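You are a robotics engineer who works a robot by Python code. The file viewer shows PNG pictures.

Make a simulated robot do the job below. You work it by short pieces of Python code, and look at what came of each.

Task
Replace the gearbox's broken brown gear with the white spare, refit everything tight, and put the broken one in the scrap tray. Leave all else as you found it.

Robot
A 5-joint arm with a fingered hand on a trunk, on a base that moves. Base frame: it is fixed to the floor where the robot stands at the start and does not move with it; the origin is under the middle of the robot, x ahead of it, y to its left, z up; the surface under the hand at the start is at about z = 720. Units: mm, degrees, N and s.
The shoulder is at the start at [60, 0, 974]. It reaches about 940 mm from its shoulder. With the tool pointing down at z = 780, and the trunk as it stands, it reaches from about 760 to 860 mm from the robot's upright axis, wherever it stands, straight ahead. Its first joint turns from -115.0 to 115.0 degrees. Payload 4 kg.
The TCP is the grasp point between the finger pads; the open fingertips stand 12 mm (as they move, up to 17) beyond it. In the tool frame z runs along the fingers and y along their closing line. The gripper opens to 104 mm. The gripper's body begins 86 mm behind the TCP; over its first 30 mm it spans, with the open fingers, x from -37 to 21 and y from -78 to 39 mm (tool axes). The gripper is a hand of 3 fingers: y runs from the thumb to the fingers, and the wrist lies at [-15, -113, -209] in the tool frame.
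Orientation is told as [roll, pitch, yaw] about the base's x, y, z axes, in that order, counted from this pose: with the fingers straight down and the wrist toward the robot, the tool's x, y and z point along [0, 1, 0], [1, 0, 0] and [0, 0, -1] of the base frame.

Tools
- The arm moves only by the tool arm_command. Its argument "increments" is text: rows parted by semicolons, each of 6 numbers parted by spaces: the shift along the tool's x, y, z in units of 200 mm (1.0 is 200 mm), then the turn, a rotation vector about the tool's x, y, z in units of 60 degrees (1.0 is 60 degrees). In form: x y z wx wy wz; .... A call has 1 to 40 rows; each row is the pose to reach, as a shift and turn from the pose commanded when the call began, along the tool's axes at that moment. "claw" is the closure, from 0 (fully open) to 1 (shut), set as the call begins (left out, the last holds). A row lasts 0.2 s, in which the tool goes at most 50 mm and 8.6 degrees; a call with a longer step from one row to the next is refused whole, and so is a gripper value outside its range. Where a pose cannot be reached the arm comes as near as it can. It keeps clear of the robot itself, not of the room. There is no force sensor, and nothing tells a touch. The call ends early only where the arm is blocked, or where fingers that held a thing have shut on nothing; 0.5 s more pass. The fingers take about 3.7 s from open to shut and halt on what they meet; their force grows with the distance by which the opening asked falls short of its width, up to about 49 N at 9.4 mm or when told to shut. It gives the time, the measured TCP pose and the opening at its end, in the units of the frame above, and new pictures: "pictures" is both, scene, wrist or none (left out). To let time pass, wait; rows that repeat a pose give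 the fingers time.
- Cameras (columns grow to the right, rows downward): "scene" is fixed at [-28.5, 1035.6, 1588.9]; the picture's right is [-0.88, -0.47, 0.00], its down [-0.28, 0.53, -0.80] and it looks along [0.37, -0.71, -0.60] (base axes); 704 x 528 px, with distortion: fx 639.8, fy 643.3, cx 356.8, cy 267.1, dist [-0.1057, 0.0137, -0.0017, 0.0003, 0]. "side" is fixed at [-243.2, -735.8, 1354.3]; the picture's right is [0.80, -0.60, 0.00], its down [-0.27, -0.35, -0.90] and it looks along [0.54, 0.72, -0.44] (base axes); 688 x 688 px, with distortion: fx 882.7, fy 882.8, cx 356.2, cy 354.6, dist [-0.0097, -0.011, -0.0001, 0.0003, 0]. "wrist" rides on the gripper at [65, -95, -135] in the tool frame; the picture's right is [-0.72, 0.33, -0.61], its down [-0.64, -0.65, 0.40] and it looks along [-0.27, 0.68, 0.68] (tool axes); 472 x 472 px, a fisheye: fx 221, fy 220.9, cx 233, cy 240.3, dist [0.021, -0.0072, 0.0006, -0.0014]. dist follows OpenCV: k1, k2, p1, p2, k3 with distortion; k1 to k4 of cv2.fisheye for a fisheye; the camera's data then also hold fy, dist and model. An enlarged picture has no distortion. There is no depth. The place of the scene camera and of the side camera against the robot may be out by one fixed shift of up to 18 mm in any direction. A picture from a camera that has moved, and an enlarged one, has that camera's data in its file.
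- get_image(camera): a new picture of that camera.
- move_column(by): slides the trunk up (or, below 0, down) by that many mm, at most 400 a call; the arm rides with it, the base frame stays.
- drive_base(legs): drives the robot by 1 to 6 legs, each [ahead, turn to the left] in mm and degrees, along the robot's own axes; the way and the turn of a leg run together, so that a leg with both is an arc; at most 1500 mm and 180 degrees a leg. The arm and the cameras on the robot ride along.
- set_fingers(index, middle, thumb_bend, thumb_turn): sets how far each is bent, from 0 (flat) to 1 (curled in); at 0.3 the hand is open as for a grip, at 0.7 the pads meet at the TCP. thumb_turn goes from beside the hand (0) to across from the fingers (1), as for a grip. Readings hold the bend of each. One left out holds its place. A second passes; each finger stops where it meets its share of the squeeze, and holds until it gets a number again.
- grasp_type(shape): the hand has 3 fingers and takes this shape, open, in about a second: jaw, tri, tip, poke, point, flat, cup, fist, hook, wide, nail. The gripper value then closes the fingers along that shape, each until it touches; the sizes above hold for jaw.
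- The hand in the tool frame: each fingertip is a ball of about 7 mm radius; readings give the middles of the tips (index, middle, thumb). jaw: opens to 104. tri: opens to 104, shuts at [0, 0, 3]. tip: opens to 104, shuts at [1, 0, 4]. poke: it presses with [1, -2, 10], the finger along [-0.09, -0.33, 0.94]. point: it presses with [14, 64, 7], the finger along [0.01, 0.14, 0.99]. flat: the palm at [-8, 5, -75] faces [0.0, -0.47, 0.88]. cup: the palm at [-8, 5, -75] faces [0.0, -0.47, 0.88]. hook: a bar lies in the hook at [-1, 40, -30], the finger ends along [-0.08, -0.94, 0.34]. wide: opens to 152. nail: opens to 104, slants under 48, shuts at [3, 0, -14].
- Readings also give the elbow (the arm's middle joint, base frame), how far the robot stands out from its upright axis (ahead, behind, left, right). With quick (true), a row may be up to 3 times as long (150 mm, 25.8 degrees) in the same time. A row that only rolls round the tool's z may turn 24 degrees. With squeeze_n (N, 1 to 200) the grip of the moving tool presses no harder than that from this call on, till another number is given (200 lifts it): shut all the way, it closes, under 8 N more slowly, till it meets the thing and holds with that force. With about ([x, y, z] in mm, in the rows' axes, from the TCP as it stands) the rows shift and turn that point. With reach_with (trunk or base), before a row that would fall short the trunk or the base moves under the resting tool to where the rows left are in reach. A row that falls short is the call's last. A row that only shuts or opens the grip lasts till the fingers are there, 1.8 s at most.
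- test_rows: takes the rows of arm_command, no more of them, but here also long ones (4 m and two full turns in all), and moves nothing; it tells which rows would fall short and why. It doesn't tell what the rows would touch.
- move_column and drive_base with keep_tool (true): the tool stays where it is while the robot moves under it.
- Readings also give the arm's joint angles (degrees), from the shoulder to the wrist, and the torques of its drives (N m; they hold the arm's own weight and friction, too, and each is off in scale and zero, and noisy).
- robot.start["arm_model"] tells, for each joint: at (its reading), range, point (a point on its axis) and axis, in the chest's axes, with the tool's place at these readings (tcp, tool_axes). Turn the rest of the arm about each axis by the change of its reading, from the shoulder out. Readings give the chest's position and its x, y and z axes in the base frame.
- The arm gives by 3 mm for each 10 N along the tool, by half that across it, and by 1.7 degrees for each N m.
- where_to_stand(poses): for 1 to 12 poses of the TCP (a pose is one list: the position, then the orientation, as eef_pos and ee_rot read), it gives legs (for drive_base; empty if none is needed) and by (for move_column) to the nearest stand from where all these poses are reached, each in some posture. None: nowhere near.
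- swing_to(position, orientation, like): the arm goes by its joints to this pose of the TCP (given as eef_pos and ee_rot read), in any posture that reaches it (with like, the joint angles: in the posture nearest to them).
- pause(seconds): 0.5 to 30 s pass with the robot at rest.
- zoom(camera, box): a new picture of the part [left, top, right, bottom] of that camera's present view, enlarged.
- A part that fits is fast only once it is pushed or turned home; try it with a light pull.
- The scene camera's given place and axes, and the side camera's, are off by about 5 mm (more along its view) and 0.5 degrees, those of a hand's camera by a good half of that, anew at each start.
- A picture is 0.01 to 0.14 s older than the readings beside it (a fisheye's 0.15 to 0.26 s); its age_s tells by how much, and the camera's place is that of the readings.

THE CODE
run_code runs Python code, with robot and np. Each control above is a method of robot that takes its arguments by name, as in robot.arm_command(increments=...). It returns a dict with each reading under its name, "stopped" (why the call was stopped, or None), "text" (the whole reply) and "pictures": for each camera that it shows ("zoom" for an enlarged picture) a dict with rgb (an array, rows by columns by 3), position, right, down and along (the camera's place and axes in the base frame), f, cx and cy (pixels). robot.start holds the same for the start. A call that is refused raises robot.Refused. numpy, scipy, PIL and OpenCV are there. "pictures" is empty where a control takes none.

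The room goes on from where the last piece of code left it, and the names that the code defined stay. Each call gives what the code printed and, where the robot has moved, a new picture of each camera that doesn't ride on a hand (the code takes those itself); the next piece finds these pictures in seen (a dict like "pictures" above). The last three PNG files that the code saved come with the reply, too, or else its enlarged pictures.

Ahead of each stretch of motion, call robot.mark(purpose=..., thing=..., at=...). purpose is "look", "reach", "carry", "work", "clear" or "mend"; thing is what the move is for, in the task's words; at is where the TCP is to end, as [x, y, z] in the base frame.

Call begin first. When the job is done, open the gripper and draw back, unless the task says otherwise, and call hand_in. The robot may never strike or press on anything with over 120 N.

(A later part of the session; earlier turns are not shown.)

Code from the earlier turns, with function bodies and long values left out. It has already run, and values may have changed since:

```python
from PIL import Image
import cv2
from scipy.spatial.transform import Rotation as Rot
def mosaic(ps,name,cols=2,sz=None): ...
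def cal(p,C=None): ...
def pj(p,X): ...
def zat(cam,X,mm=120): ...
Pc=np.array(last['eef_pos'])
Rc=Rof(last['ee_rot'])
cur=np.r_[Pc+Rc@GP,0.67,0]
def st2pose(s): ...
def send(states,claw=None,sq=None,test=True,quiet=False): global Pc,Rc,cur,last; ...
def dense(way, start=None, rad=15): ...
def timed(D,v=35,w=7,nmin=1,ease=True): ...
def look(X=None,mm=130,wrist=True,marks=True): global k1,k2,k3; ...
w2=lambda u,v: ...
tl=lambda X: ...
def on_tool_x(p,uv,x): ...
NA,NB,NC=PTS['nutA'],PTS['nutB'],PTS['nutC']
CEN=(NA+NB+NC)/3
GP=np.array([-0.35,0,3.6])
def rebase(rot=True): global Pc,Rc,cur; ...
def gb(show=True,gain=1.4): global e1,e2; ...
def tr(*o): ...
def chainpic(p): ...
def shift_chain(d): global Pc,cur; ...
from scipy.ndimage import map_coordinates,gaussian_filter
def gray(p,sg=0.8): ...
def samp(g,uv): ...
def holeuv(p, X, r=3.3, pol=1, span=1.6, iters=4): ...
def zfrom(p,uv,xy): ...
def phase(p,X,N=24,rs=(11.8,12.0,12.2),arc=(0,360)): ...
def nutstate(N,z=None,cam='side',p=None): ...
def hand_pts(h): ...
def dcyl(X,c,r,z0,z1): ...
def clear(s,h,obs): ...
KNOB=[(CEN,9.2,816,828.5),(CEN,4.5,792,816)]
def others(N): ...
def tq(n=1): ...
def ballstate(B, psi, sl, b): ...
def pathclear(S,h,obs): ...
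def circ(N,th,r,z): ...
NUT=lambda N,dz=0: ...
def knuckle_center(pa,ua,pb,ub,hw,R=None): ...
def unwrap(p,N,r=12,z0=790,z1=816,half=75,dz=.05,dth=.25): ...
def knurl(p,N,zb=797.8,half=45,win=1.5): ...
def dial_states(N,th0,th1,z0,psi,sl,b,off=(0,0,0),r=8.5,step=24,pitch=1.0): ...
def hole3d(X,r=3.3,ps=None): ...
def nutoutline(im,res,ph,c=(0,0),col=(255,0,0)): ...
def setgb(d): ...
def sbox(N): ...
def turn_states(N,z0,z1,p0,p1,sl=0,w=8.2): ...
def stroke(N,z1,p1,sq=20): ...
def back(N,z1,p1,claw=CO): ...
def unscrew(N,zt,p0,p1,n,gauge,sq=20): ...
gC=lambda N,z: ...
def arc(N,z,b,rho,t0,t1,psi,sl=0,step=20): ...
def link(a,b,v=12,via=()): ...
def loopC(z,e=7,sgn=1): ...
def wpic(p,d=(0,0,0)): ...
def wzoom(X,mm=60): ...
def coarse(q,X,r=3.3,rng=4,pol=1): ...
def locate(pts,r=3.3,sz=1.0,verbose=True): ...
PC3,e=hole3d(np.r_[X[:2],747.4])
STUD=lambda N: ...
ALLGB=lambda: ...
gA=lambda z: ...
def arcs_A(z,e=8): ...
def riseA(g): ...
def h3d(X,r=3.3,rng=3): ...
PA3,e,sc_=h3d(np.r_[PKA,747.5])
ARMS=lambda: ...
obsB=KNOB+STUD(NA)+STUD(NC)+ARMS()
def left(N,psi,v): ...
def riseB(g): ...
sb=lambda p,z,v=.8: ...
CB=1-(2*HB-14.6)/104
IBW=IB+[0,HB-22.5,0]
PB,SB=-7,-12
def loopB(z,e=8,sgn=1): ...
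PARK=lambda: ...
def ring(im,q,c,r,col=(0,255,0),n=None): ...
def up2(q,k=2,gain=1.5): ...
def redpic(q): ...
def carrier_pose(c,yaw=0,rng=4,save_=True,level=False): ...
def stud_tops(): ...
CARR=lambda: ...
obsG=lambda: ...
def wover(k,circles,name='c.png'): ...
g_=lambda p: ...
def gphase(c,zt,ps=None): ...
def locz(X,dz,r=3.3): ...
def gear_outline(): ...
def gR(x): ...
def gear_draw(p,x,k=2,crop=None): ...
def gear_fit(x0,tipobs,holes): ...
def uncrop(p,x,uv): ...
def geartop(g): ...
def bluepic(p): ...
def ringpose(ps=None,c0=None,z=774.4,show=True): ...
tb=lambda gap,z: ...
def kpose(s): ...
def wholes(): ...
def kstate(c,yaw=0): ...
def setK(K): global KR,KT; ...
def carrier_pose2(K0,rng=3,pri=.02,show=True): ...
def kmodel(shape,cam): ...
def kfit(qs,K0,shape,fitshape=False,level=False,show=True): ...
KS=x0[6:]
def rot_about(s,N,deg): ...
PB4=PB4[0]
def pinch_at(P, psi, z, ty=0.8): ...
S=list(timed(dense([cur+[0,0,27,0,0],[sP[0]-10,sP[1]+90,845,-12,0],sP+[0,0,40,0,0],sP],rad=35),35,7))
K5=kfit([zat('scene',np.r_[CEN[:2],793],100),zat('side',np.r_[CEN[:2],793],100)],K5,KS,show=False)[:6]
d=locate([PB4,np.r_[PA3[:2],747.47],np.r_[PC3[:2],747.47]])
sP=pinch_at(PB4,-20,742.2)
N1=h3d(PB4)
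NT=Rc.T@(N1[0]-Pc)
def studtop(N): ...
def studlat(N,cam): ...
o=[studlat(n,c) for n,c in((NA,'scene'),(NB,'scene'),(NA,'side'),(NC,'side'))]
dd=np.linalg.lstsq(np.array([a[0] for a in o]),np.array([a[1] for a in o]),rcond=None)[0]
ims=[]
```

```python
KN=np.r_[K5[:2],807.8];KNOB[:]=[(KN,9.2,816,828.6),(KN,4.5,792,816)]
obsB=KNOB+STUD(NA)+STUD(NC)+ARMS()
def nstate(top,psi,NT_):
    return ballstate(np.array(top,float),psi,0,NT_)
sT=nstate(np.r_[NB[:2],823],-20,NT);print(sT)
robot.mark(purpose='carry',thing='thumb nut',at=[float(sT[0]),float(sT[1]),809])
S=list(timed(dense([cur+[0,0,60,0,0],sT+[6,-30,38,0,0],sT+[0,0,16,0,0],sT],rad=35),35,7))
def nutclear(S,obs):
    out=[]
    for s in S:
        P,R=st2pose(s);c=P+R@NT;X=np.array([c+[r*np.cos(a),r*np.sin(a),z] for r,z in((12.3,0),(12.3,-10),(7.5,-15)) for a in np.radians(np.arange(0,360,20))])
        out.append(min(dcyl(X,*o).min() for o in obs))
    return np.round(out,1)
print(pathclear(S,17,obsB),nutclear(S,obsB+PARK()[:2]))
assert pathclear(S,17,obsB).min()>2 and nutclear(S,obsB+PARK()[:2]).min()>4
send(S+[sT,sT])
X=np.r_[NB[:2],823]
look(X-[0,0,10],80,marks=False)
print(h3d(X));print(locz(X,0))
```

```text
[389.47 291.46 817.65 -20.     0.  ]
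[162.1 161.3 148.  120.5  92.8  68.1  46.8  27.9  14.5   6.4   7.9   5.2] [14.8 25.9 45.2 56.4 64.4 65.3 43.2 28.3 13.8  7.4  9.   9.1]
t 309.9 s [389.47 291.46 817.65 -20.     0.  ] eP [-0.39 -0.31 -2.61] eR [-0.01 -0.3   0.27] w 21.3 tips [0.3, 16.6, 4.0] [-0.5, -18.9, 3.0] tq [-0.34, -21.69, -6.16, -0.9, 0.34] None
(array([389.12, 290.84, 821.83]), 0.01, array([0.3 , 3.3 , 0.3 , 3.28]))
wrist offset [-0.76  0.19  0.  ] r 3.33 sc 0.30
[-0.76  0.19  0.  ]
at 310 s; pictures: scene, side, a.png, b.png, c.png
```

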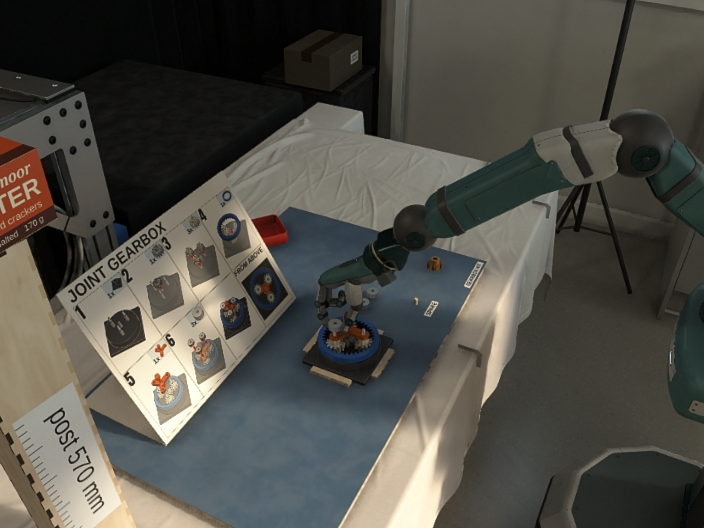

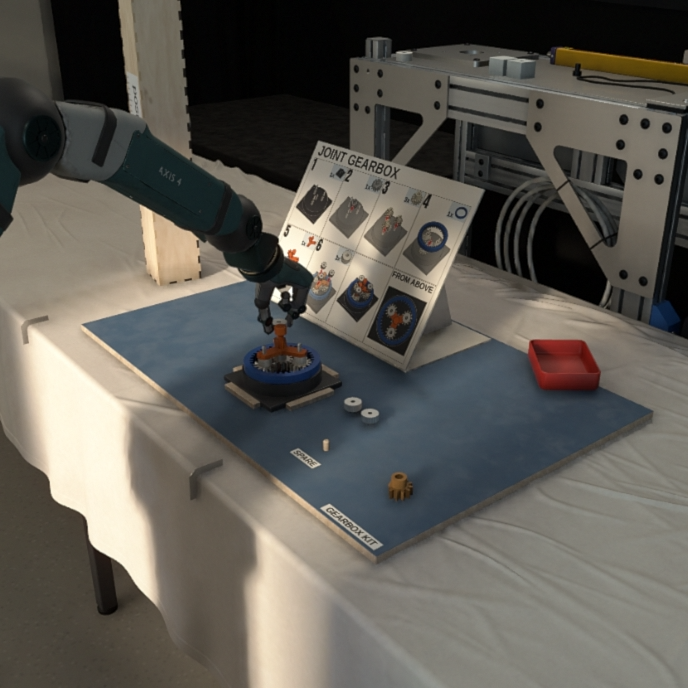

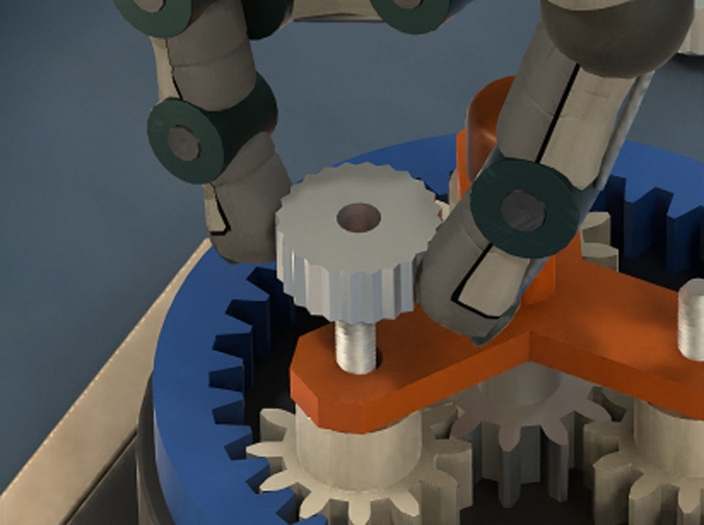

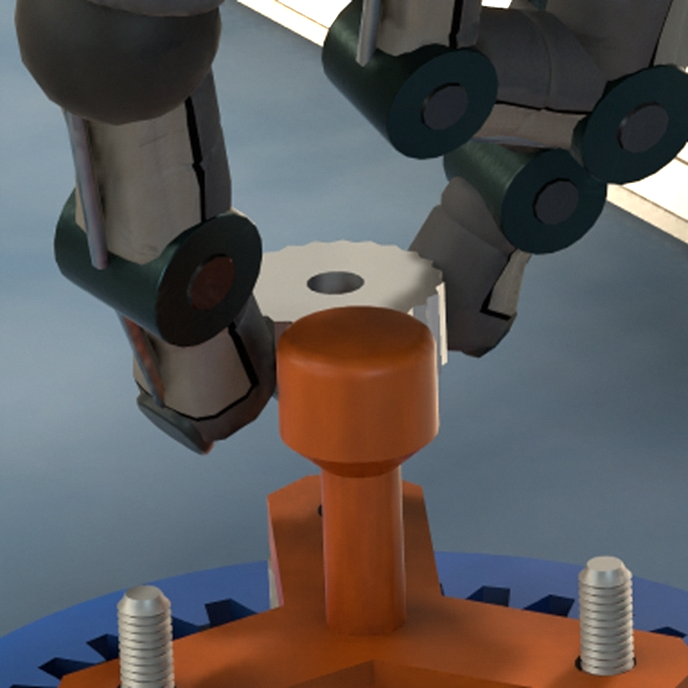

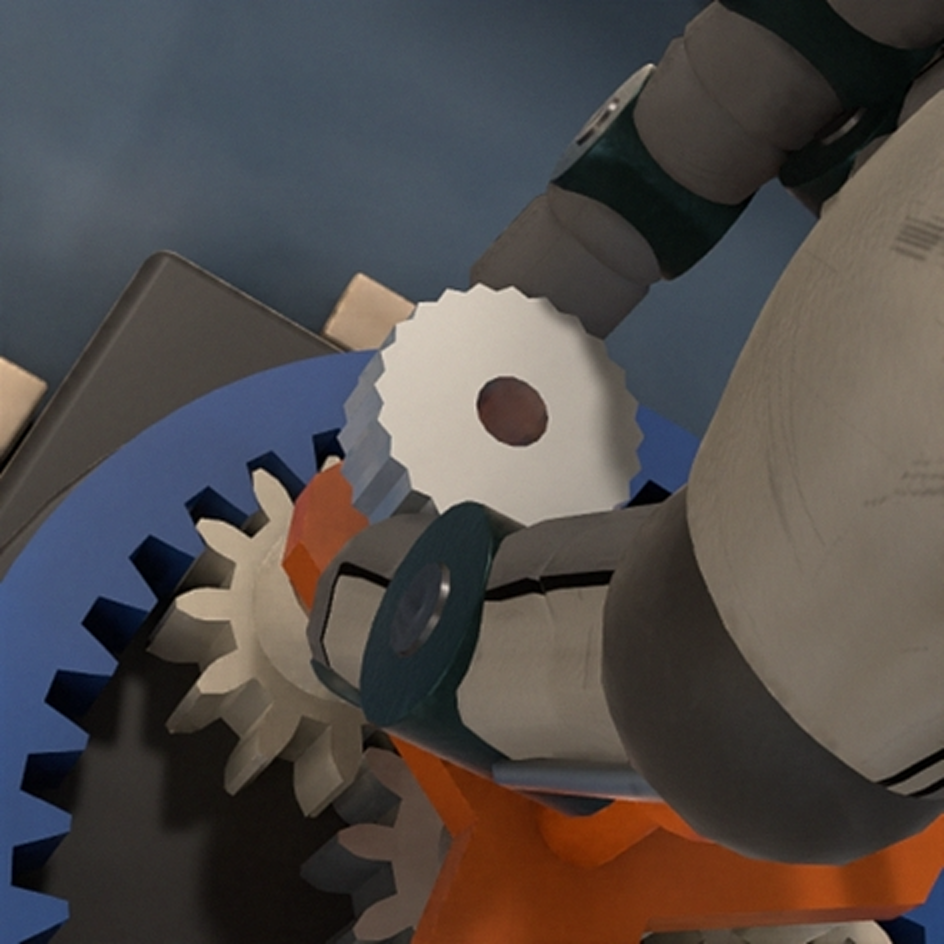

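```python
def nutfit(P,show=True,RO=12.5,RV=11.6,qs=None):
    # tilt and ridge phase of a nut from the toothed outline of its top face
    qs=qs or [cal(zat('scene',P-[0,0,5],50)),cal(zat('side',P-[0,0,5],50))]
    Gs=[]
    for q in qs:
        im=gaussian_filter(np.log(q['rgb'].astype(np.float32)+10),(1.2,1.2,0));gy,gx=np.gradient(im,axis=(0,1));Gs.append((gx,gy))
    k=np.arange(48);fr=np.array([.25,.5,.75])
    def pts(x,z=0):
        a=np.radians(x[2]+7.5*np.r_[k,48]);r=np.where(np.r_[k,48]%2==0,RO,RV)+x[3];V=np.c_[r*np.cos(a),r*np.sin(a),0*a+z]
        return P+Rot.from_rotvec(np.radians([x[0],x[1],0])).apply(V)
    def sc(x):
        t=0
        for q,(gx,gy) in zip(qs,Gs):
            u=pj(q,pts(x));d=u[1:]-u[:-1];L=np.linalg.norm(d,axis=1);n=np.c_[d[:,1],-d[:,0]]/L[:,None];U=u[:-1,None]+d[:,None]*fr[None,:,None]
            g=np.sqrt(sum((samp(np.ascontiguousarray(gx[...,c]),U)*n[:,:1]+samp(np.ascontiguousarray(gy[...,c]),U)*n[:,1:])**2 for c in range(3)))
            t+=(np.sqrt(g.mean(1))*L).sum()/L.sum()
        return -t
    from scipy.optimize import minimize
    c=min(([a,b,p,0] for a in(-6,-3,0,3,6) for b in(-6,-3,0,3,6) for p in np.arange(0,15,2.5)),key=sc)
    s=minimize(sc,c,method='Nelder-Mead',options=dict(initial_simplex=np.array(c)+np.r_[np.zeros((1,4)),np.diag([1.5,1.5,1.5,.2])],xatol=.02,fatol=1e-5))
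    x=s.x;B=P+Rot.from_rotvec(np.radians([x[0],x[1],0])).apply([0,0,-15]);print('nut tilt',x[:2],'phase %.1f dr %.2f score %.3f'%(x[2]%15,x[3],-s.fun),'bottom',B)
    if show:
        for q,nm in zip(qs,('a.png','b.png')):
            im=np.clip(q['rgb']*1.3,0,255).astype(np.uint8)
            for z in(0,-10):
                for p in pj(q,pts(x,z))[::2]: cv2.circle(im,tuple(np.round(p*16).astype(int).tolist()),20,(0,255,0) if z==0 else (255,0,0),-1,cv2.LINE_AA,4)
            Image.fromarray(im).save(nm)
    return x,B
N2=h3d(X)[0];xn,Bn=nutfit(N2);print(Bn[:2]-NB[:2])
```

```text
nut tilt [-0.56  0.07] phase 8.2 dr 0.11 score 0.662 bottom [389.1  290.7  806.83]
[-0.74 -0.5 ]
at 310 s; pictures: a.png, b.png
```

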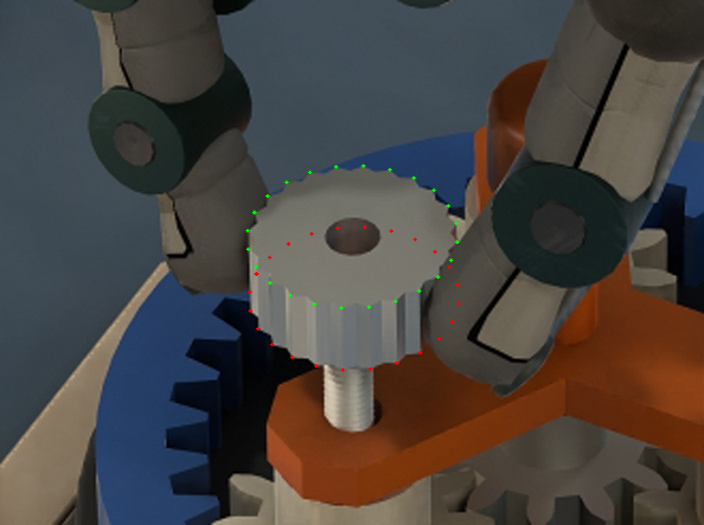

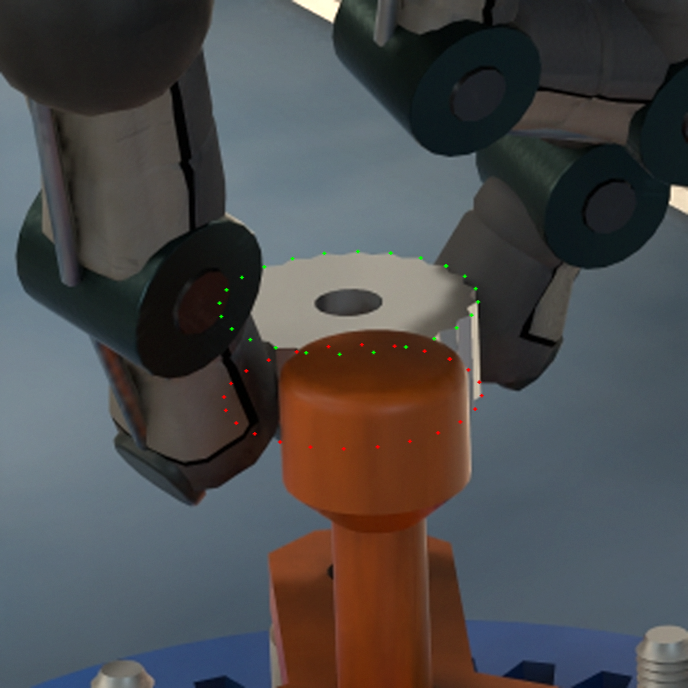

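```python
shift_chain(np.r_[(Bn[:2]+N2[:2])/2-NB[:2],N2[2]-823])
for p in(-24,-22,-20,-15,-10,-6,-4,-2): print(p,[round(clear(nstate(np.r_[NB[:2],z],p,NT),17.5,obsB),1) for z in(816,813,810.5,808)])
S=[nstate(np.r_[NB[:2],z],-20,NT) for z in(821.2,820.4,819.2,817.6,816,816)]
send(S)
N3=h3d(np.r_[NB[:2],816]);print(N3);print(riseB(8.2))
look(np.r_[NB[:2],808],80,marks=False)
```

```text
-24 [np.float64(3.6), np.float64(2.6), np.float64(0.8), np.float64(-0.1)]
-22 [np.float64(3.1), np.float64(2.6), np.float64(2.0), np.float64(0.8)]
-20 [np.float64(2.6), np.float64(2.4), np.float64(2.0), np.float64(1.6)]
-15 [np.float64(2.1), np.float64(1.5), np.float64(0.9), np.float64(0.9)]
-10 [np.float64(1.2), np.float64(0.6), np.float64(0.6), np.float64(0.1)]
-6 [np.float64(0.3), np.float64(0.2), np.float64(0.2), np.float64(-0.3)]
-4 [np.float64(-0.1), np.float64(-0.1), np.float64(-0.1), np.float64(-0.4)]
-2 [np.float64(-0.7), np.float64(-0.7), np.float64(-0.7), np.float64(-0.7)]
t 311.2 s [389.47 291.46 810.65 -20.     0.  ] eP [ 0.71 -0.31 -0.01] eR [-0.01 -0.3   0.27] w 21.4 tips [0.3, 16.6, 4.0] [-0.1, -19.0, 3.0] tq [0.01, -21.26, -6.11, -0.97, 0.27] None
(array([390.84, 290.34, 816.48]), 0.94, array([0.3 , 3.32, 0.13, 3.48]))
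B hole 8.81 lat 0.12 r 3.33 | knurl 8.86 (4.2, 3.4)
8.80756657657264
at 311 s; pictures: scene, side, a.png, b.png, c.png
```

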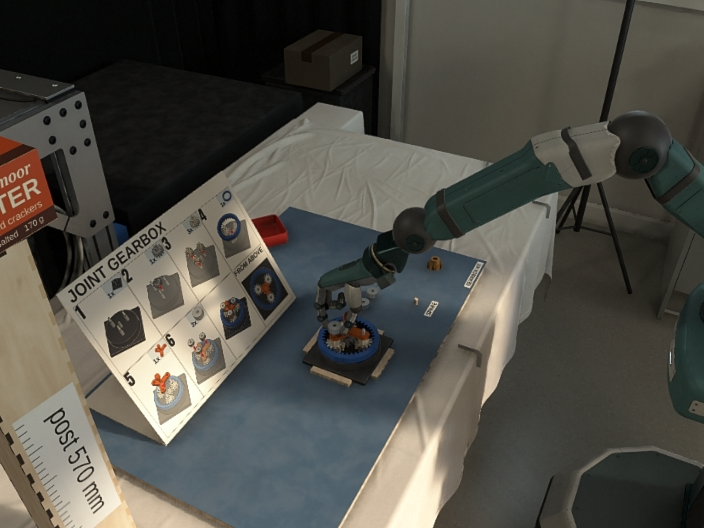

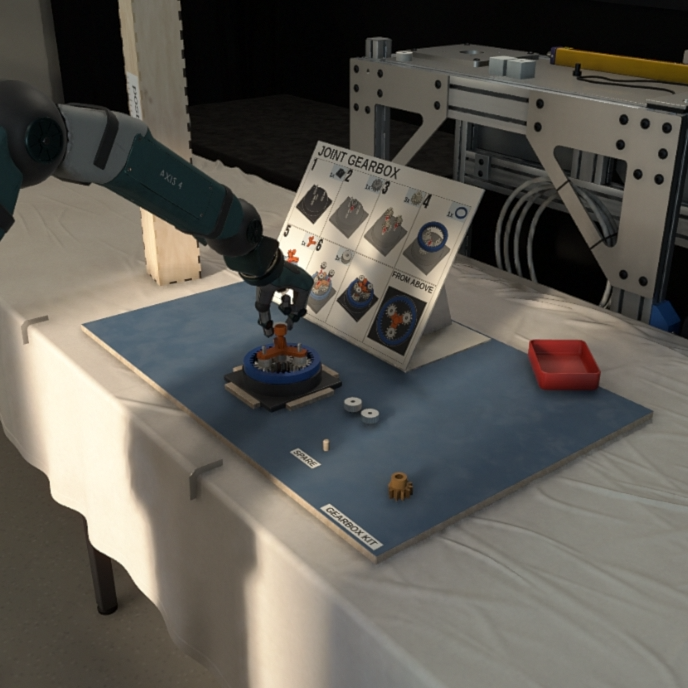

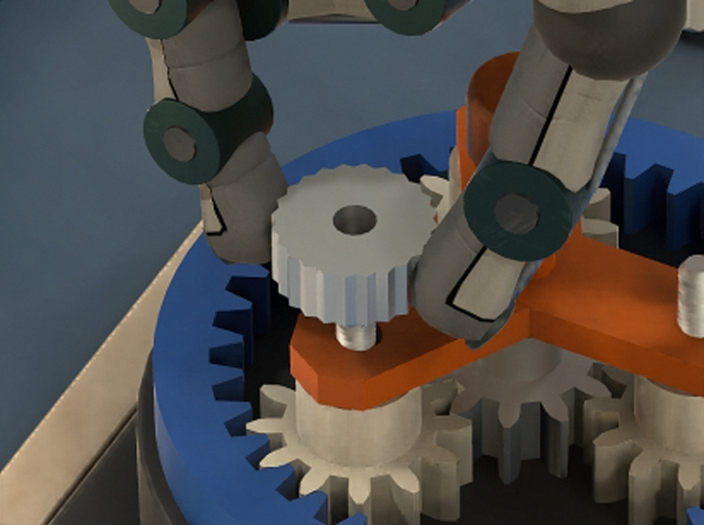

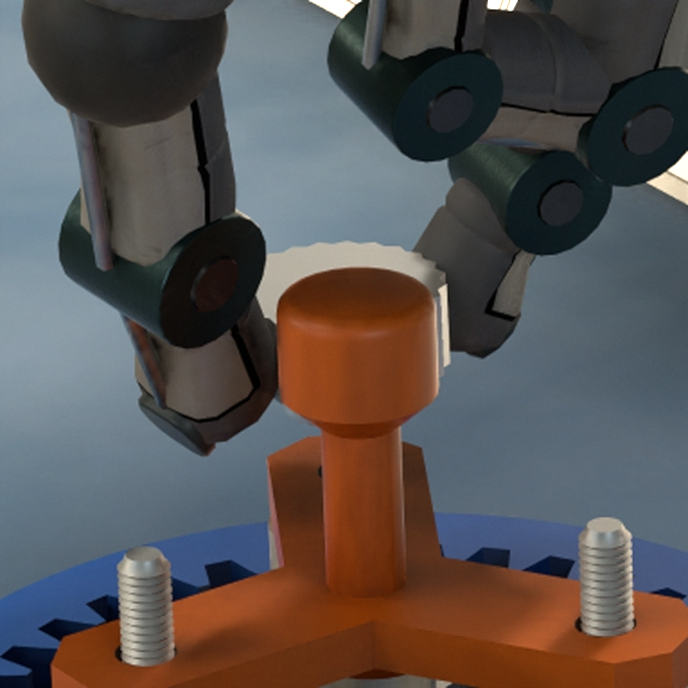

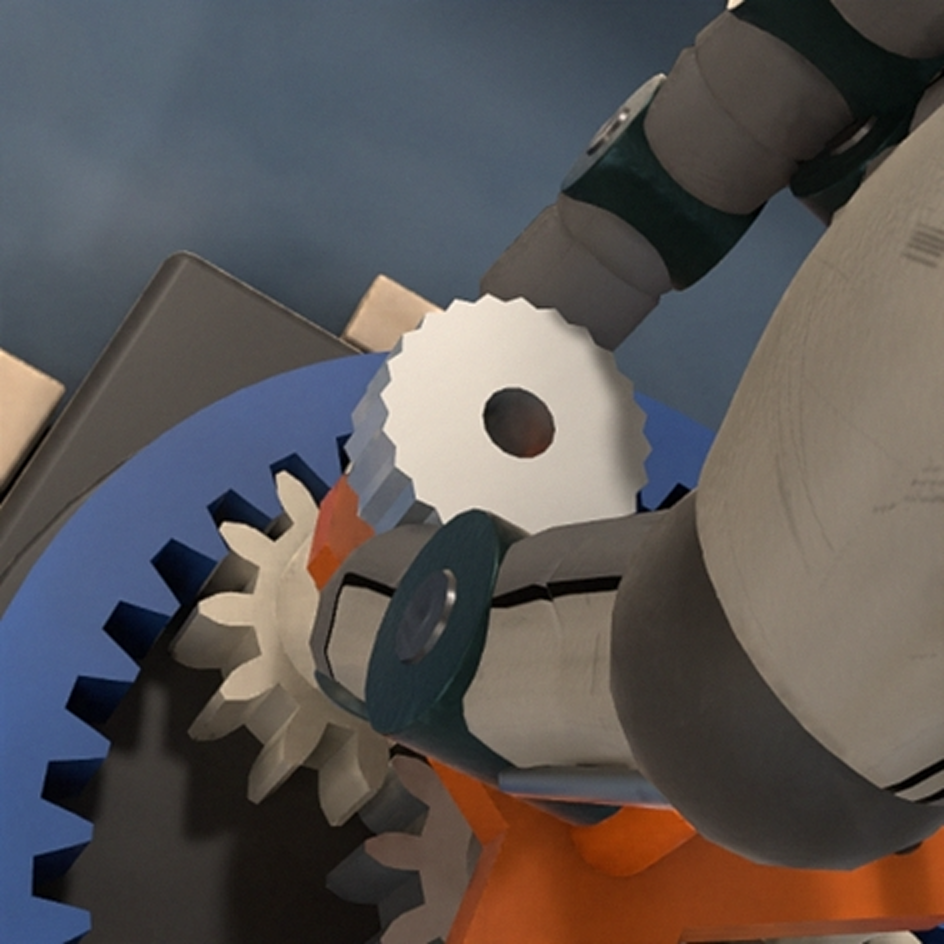

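```python
shift_chain([0,0,.55])
robot.mark(purpose='work',thing='thumb nut',at=[float(NB[0]),float(NB[1]),809])
S=[nstate(np.r_[NB[:2],z],p,NT) for z,p in((814.5,-18),(812.5,-15),(811.2,-12.5),(810.4,-12),(810.1,-14),(810,-18),(810,-21),(810,-21))]
send(S)
print(riseB(3))
look(np.r_[NB[:2],806],80,marks=False)
```

```text
t 313.3 s [389.47 291.55 804.66 -21.     0.  ] eP [ 0.92 -0.34 -1.81] eR [-0.11 -0.4   0.31] w 22.8 tips [1.6, 15.9, 2.9] [-0.2, -18.4, 2.3] tq [-1.17, -19.89, -6.29, -0.83, 0.33] None
B hole 3.11 lat 0.00 r 3.30 | knurl 3.11 (4.3, 4.2)
3.1075470020273315
at 313 s; pictures: scene, side, a.png, b.png, c.png
```

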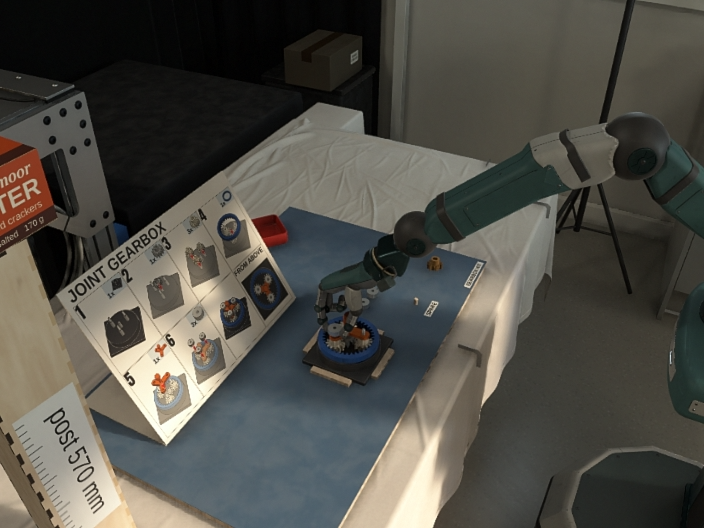

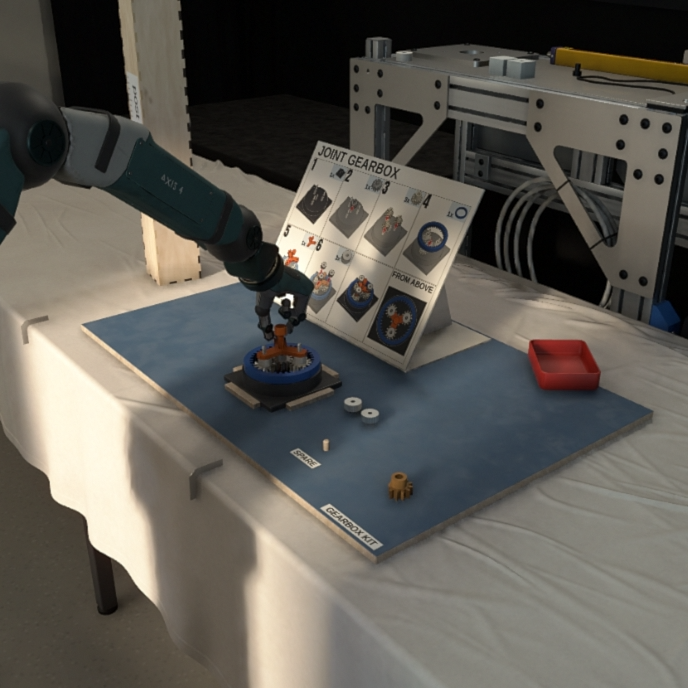

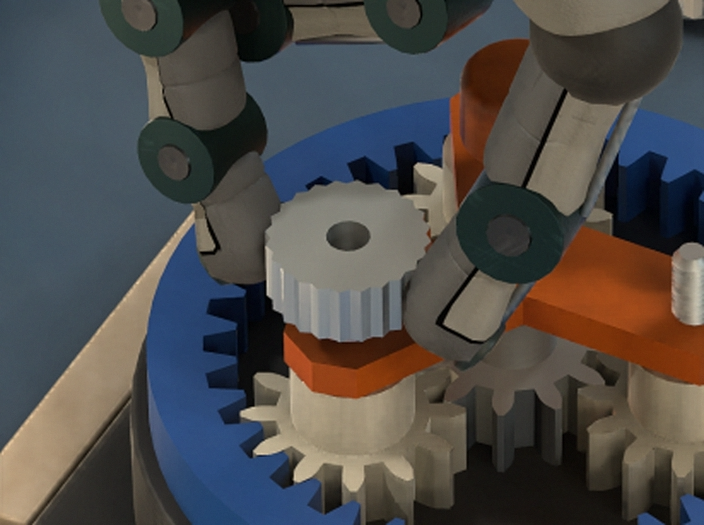

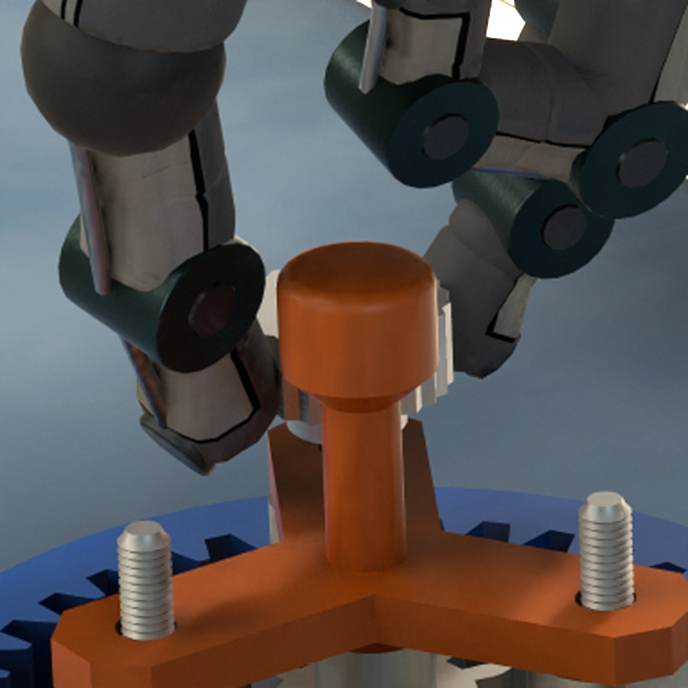

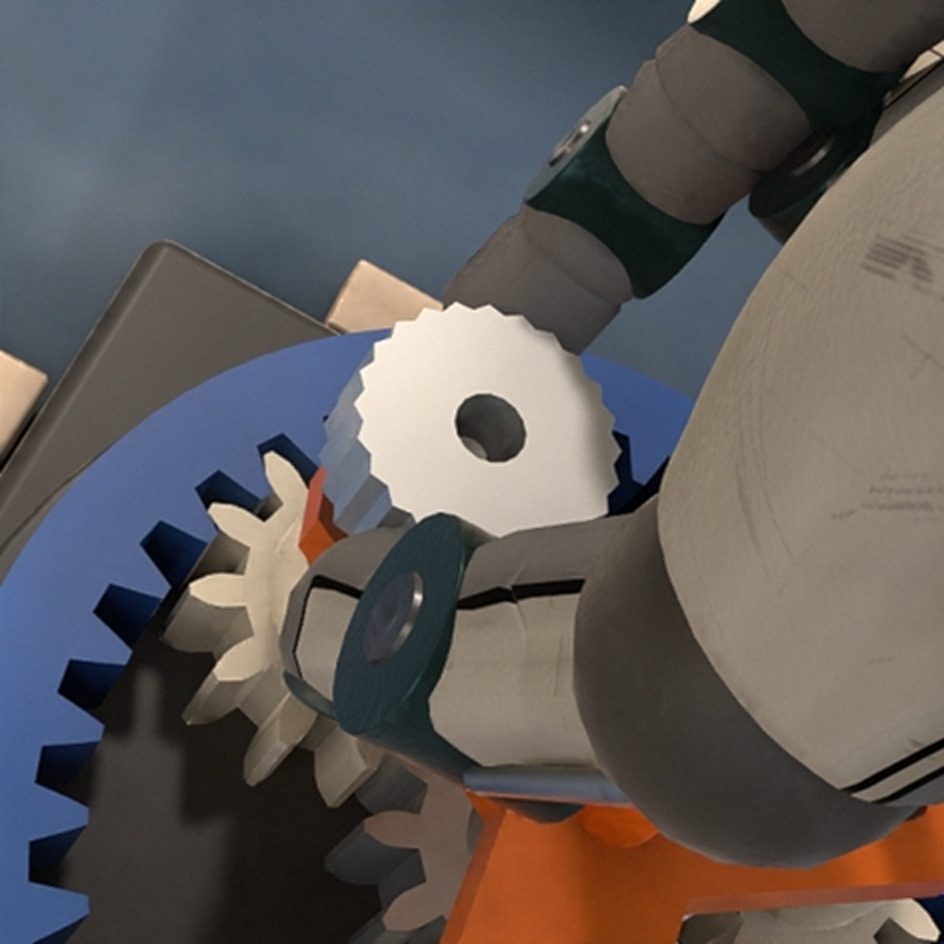

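```python
dB=locz(NB+[0,0,3.1],0)
print(IBW,PB,SB)
g=3.1
L=loopB(802+g,8,-1)
hW=IBW[1]+.5
s=cur.copy()
print('open in place',[round(clear(s,h,obsB),1) for h in(17.5,20,23.5,27,30,hW)])
pre=list(timed(dense([s+[-1,3,1,5,-2],L[-1]],rad=2),6,6,ease=False))
for h in(23.5,28,hW): print(h,pathclear(pre,h,obsB),pathclear(pre,h,NUT(NB,g)))
for gg in(3,1.5,0.2):
    L=loopB(802+gg,8,-1);print(gg,pathclear(L,hW,obsB),pathclear(L,hW,NUT(NB,gg)))
print(np.array(L))
```

```text
wrist offset [-0.79  0.07  0.  ] r 3.33 sc 0.30
[ 0.2 31.2  3.9] -7 -12
open in place [np.float64(2.2), np.float64(2.8), np.float64(2.7), np.float64(3.3), np.float64(4.1), np.float64(4.7)]
23.5 [5.7 6.2 5.7 5.4 6.2] [ 3.5  3.   1.9  0.7 -0.8]
28 [6.3 8.1 7.4 7.3 7.7] [8.  7.5 6.4 5.1 3.6]
31.7 [ 7.1 10.   9.4  9.3  9.5] [11.7 11.1 10.   8.7  7.2]
3 [12.4 11.6 10.5  7.1  5.8  5.8  5.8  5.8  5.8  5.8  5.8  5.8  5.8  6.8  7.2  2.7  9.5] [ 5.2  4.2  2.7 -3.3 -8.3 -8.3 -8.3 -8.3 -8.3 -8.3 -8.3 -8.3 -8.3 -1.8  5.2  7.2  7.2]
1.5 [11.4 10.6  9.5  5.8  4.3  4.3  4.3  4.3  4.3  4.3  4.3  4.3  4.3  5.5  5.8  2.7  9. ] [ 5.2  4.2  2.7 -3.3 -8.3 -8.3 -8.3 -8.3 -8.3 -8.3 -8.3 -8.3 -8.3 -1.8  5.2  7.2  7.2]
0.2 [10.7  9.8  8.6  4.6  3.   3.   3.   3.   3.   3.   3.   3.   3.   4.3  4.5  2.7  8.3] [ 5.2  4.2  2.7 -3.3 -8.3 -8.3 -8.3 -8.3 -8.3 -8.3 -8.3 -8.3 -8.3 -1.8  5.2  7.2  7.2]
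[[377.76 298.97 808.94  -7.   -12.  ]
 [369.5  303.03 808.94  -7.   -12.  ]
 [360.56 303.05 808.94  -7.   -12.  ]
 [360.05 297.25 808.94  -7.   -12.  ]
 [361.17 292.47 808.94  -7.   -12.  ]
 [364.41 291.9  808.94  -7.   -12.  ]
 [367.28 290.37 808.94  -7.   -12.  ]
 [369.48 288.04 808.94  -7.   -12.  ]
 [370.8  285.13 808.94  -7.   -12.  ]
 [371.11 281.95 808.94  -7.   -12.  ]
 [370.36 278.81 808.94  -7.   -12.  ]
 [368.64 276.02 808.94  -7.   -12.  ]
 [366.12 273.88 808.94  -7.   -12.  ]
 [369.49 268.63 808.94  -7.   -12.  ]
 [375.84 264.91 808.94  -7.   -12.  ]
 [385.61 276.27 808.94  -7.   -12.  ]
 [385.1  291.3  808.94  -7.   -12.  ]]
at 313 s; pictures: 840_zoom.png
```

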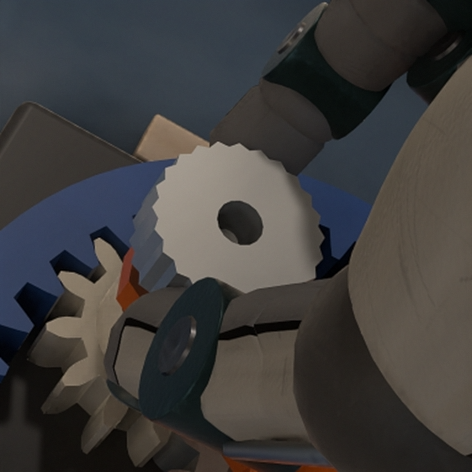

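```python
shift_chain([-.3,-.2,-.5])
g=3.1;L=loopB(802+g-.2,8,-1);s=cur.copy()
pre=[s]+list(timed(dense([s+[-1,3,1,6,-3],L[0]],rad=3),6,6,ease=False))
print(pathclear(pre,28,obsB),pathclear(pre,hW,NUT(NB,g)))
robot.mark(purpose='work',thing='thumb nut',at=[float(v) for v in st2pose(L[-1])[0]])
send(pre+L,claw=CB)
g=riseB(2.7)
look(np.r_[NB[:2],806],110,marks=False)
```

```text
[ 3.1  5.8  8.7 10.6 10.8 10.6] [11.7 11.4 10.7  8.6  6.6  5.2]
t 319.2 s [385.1  291.3  811.64  -7.   -12.  ] eP [ 1.11 -0.12 -1.18] eR [ 0.   -0.1  -0.19] w 48.0 tips [0.5, 30.8, 4.5] [0.0, -31.7, 3.0] tq [-0.23, -23.33, -6.3, -0.66, 0.34] None
B hole 2.70 lat 0.02 r 3.31 | knurl 2.67 (10.3, 2.2)
at 319 s; pictures: scene, side, a.png, b.png, c.png
```

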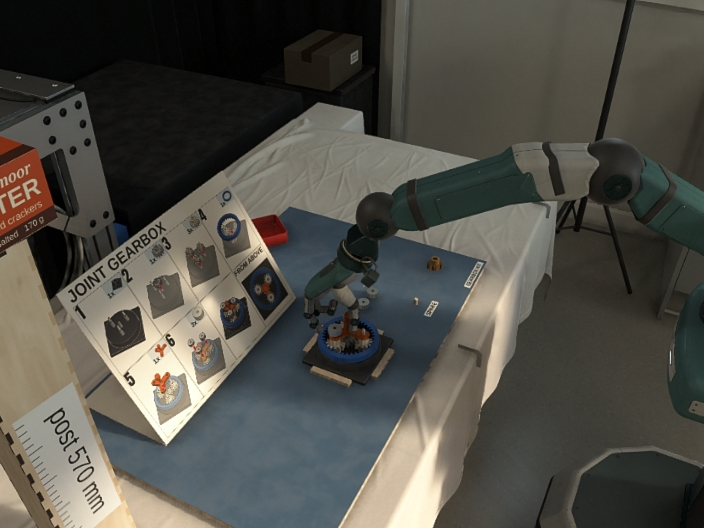

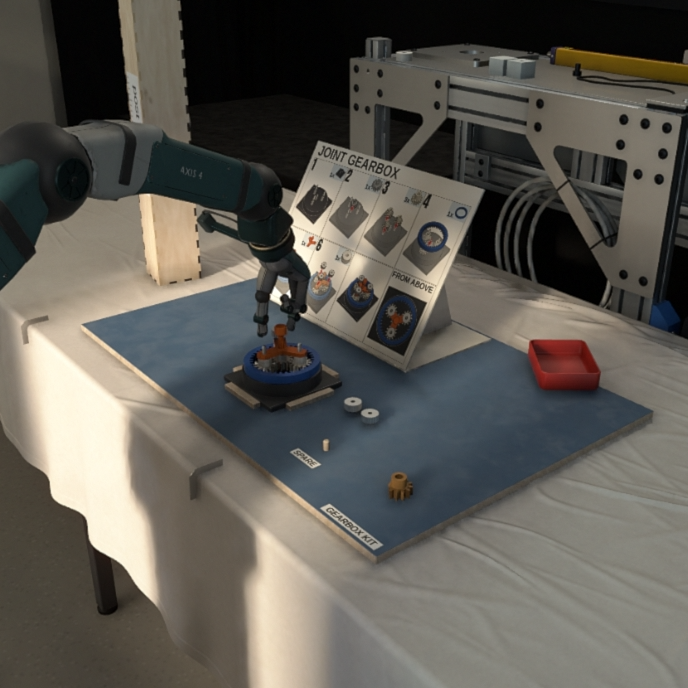

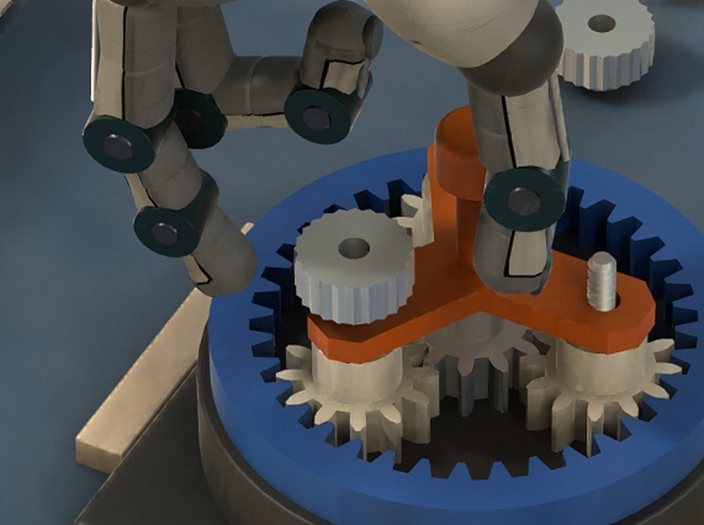

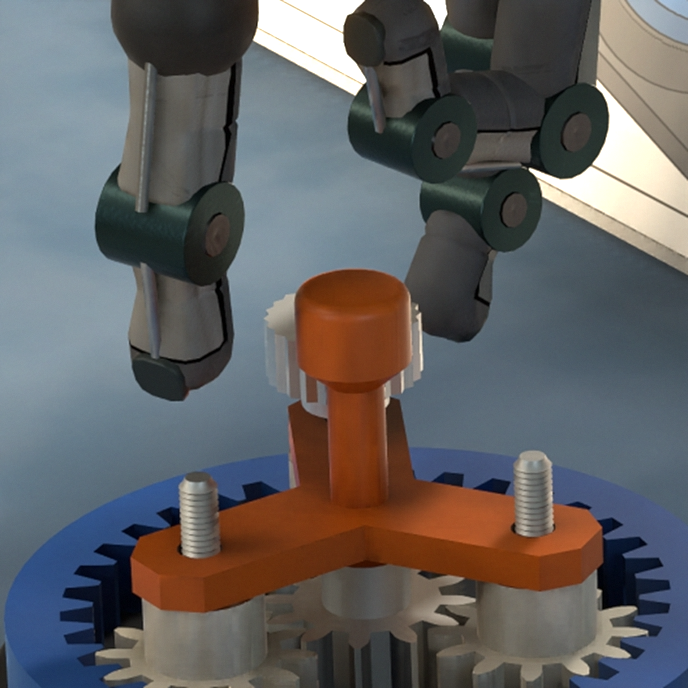

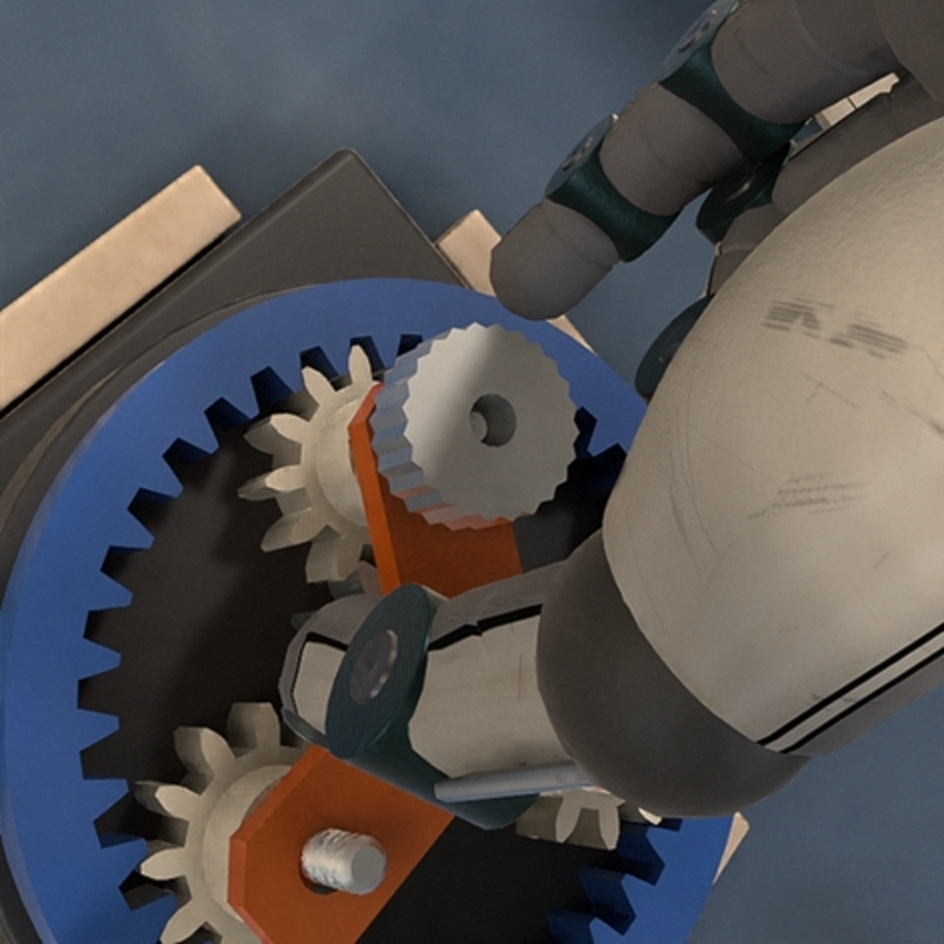

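```python
for i in range(3):
    send(loopB(802+g-.2,8,-1)+loopB(802+g-.6,8,-1))
    g1=riseB(g-.8);dg=g-g1;g=g1
    if dg<.5: break
look(np.r_[NB[:2],806],110,marks=False)
```

```text
t 326.6 s [385.1  291.3  810.85  -7.   -12.  ] eP [-0.29 -0.12 -1.18] eR [-0.13 -0.35  0.25] w 48.7 tips [0.7, 32.9, 3.8] [0.0, -31.7, 3.0] tq [-0.25, -23.02, -6.52, -0.71, 0.28] None
B hole 2.06 lat 0.05 r 3.31 | knurl 2.02 (12.9, 2.8)
t 333.9 s [385.1  291.3  810.21  -7.   -12.  ] eP [ 0.81 -0.22  0.56] eR [-0.09 -0.13  0.43] w 48.8 tips [0.7, 32.9, 3.8] [0.0, -31.7, 3.0] tq [-0.27, -22.41, -6.48, -0.56, 0.41] None
B hole 1.41 lat 0.09 r 3.31 | knurl 1.36 (13.6, 2.6)
t 341.1 s [385.1  291.3  809.56  -7.   -12.  ] eP [ 1.71  0.28 -1.79] eR [-0.03 -0.01 -0.09] w 47.8 tips [-0.7, 31.0, 4.9] [0.0, -31.7, 3.0] tq [-0.19, -22.41, -6.77, -0.59, 0.36] None
B hole 0.74 lat 0.13 r 3.31 | knurl 0.70 (9.2, 2.7)
at 341 s; pictures: scene, side, a.png, b.png, c.png
```

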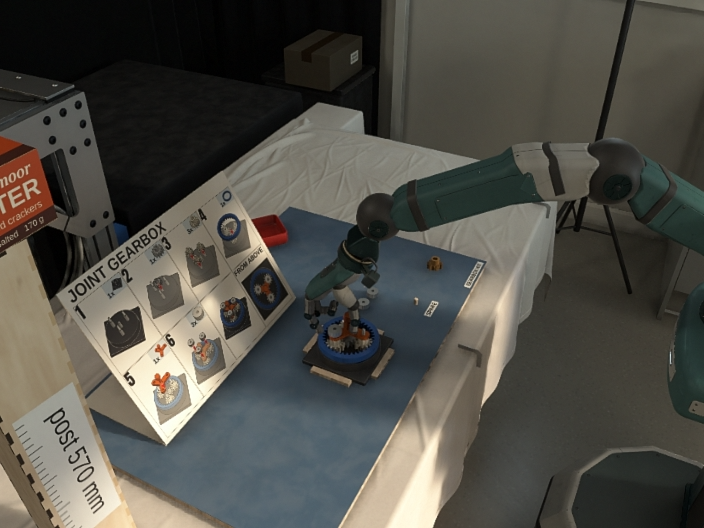

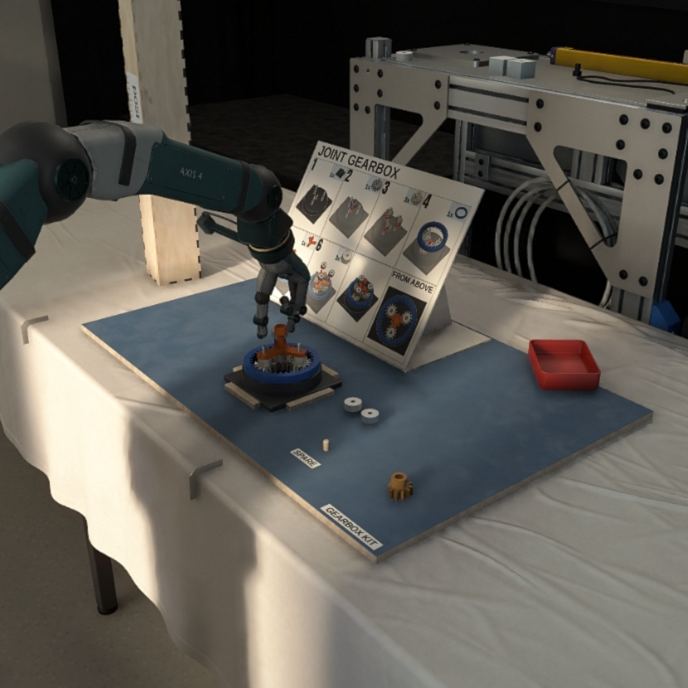

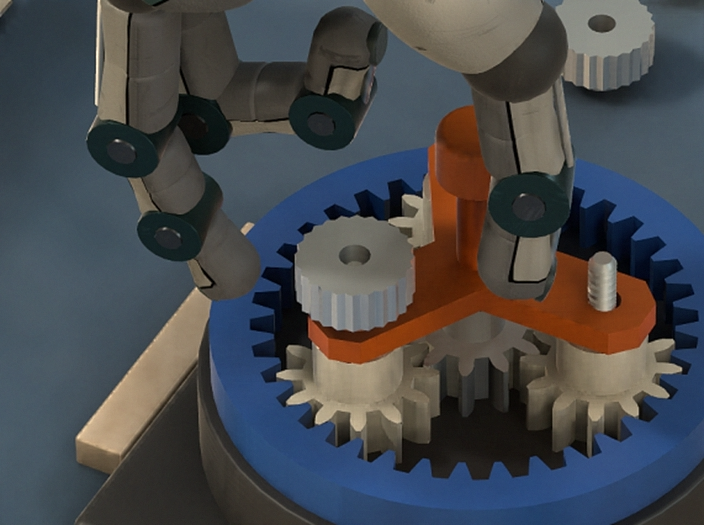

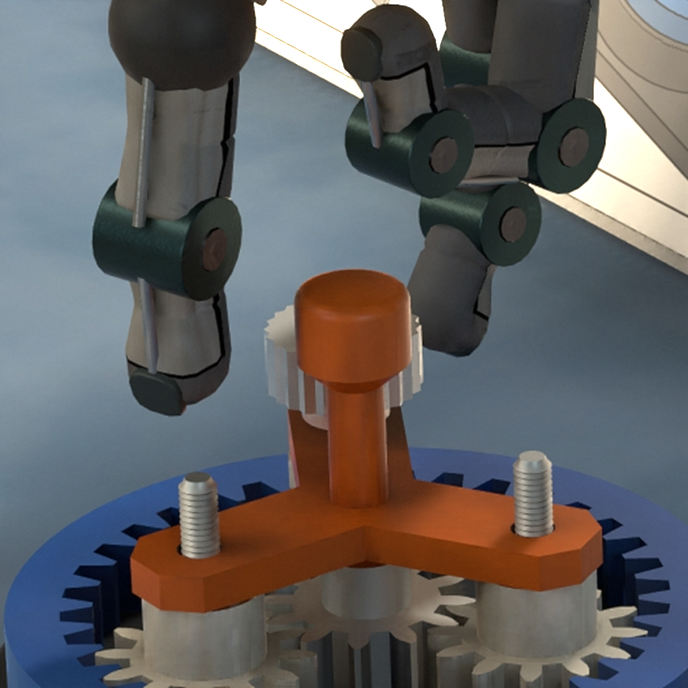

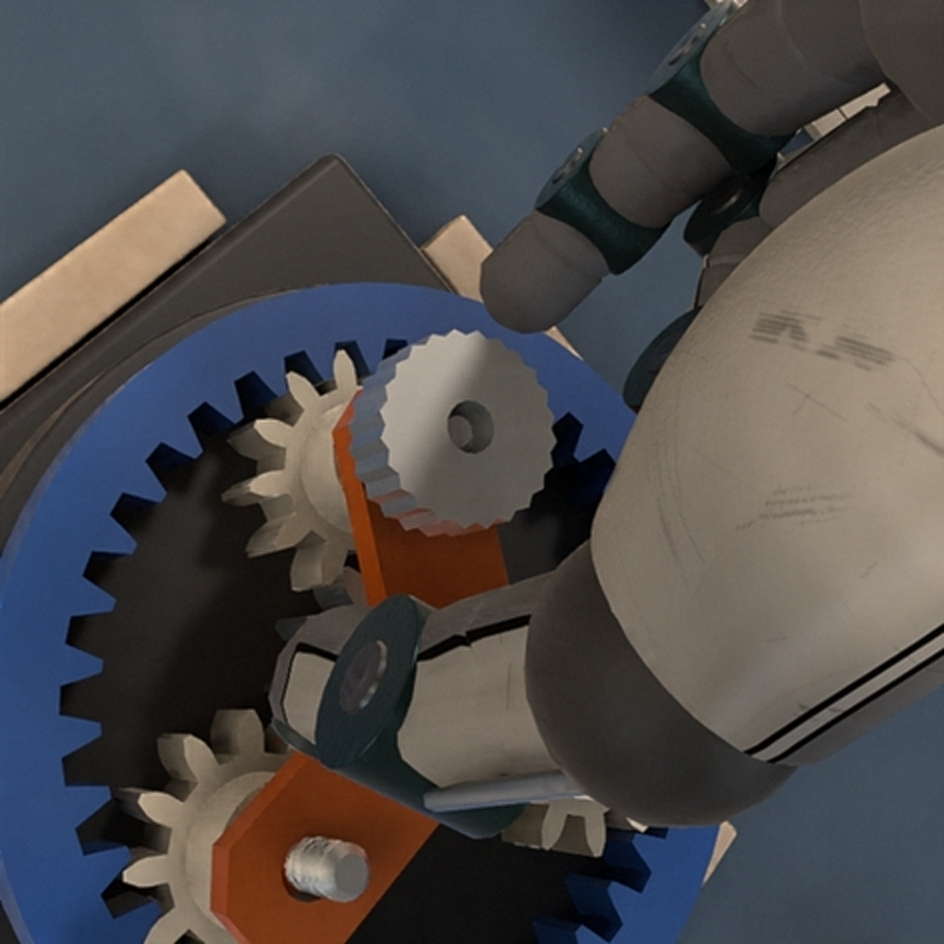

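```python
send(loopB(802+g-.1,8,-1)+loopB(802+g-.4,8,-1))
g=riseB(0.1);g=riseB(0.1)
look(np.r_[NB[:2],800],60,marks=False)
```

```text
t 348.3 s [385.1  291.3  809.08  -7.   -12.  ] eP [ 2.01  0.28 -1.72] eR [ 0.15 -0.27 -0.01] w 47.8 tips [-0.3, 32.5, 3.9] [0.0, -31.7, 3.0] tq [0.27, -22.72, -6.91, -0.53, 0.28] None
B hole 0.11 lat 0.15 r 3.32 | knurl 0.13 (11.6, 3.7)
B hole 0.12 lat 0.15 r 3.31 | knurl 0.13 (11.6, 3.7)
at 348 s; pictures: scene, side, a.png, b.png, c.png
```

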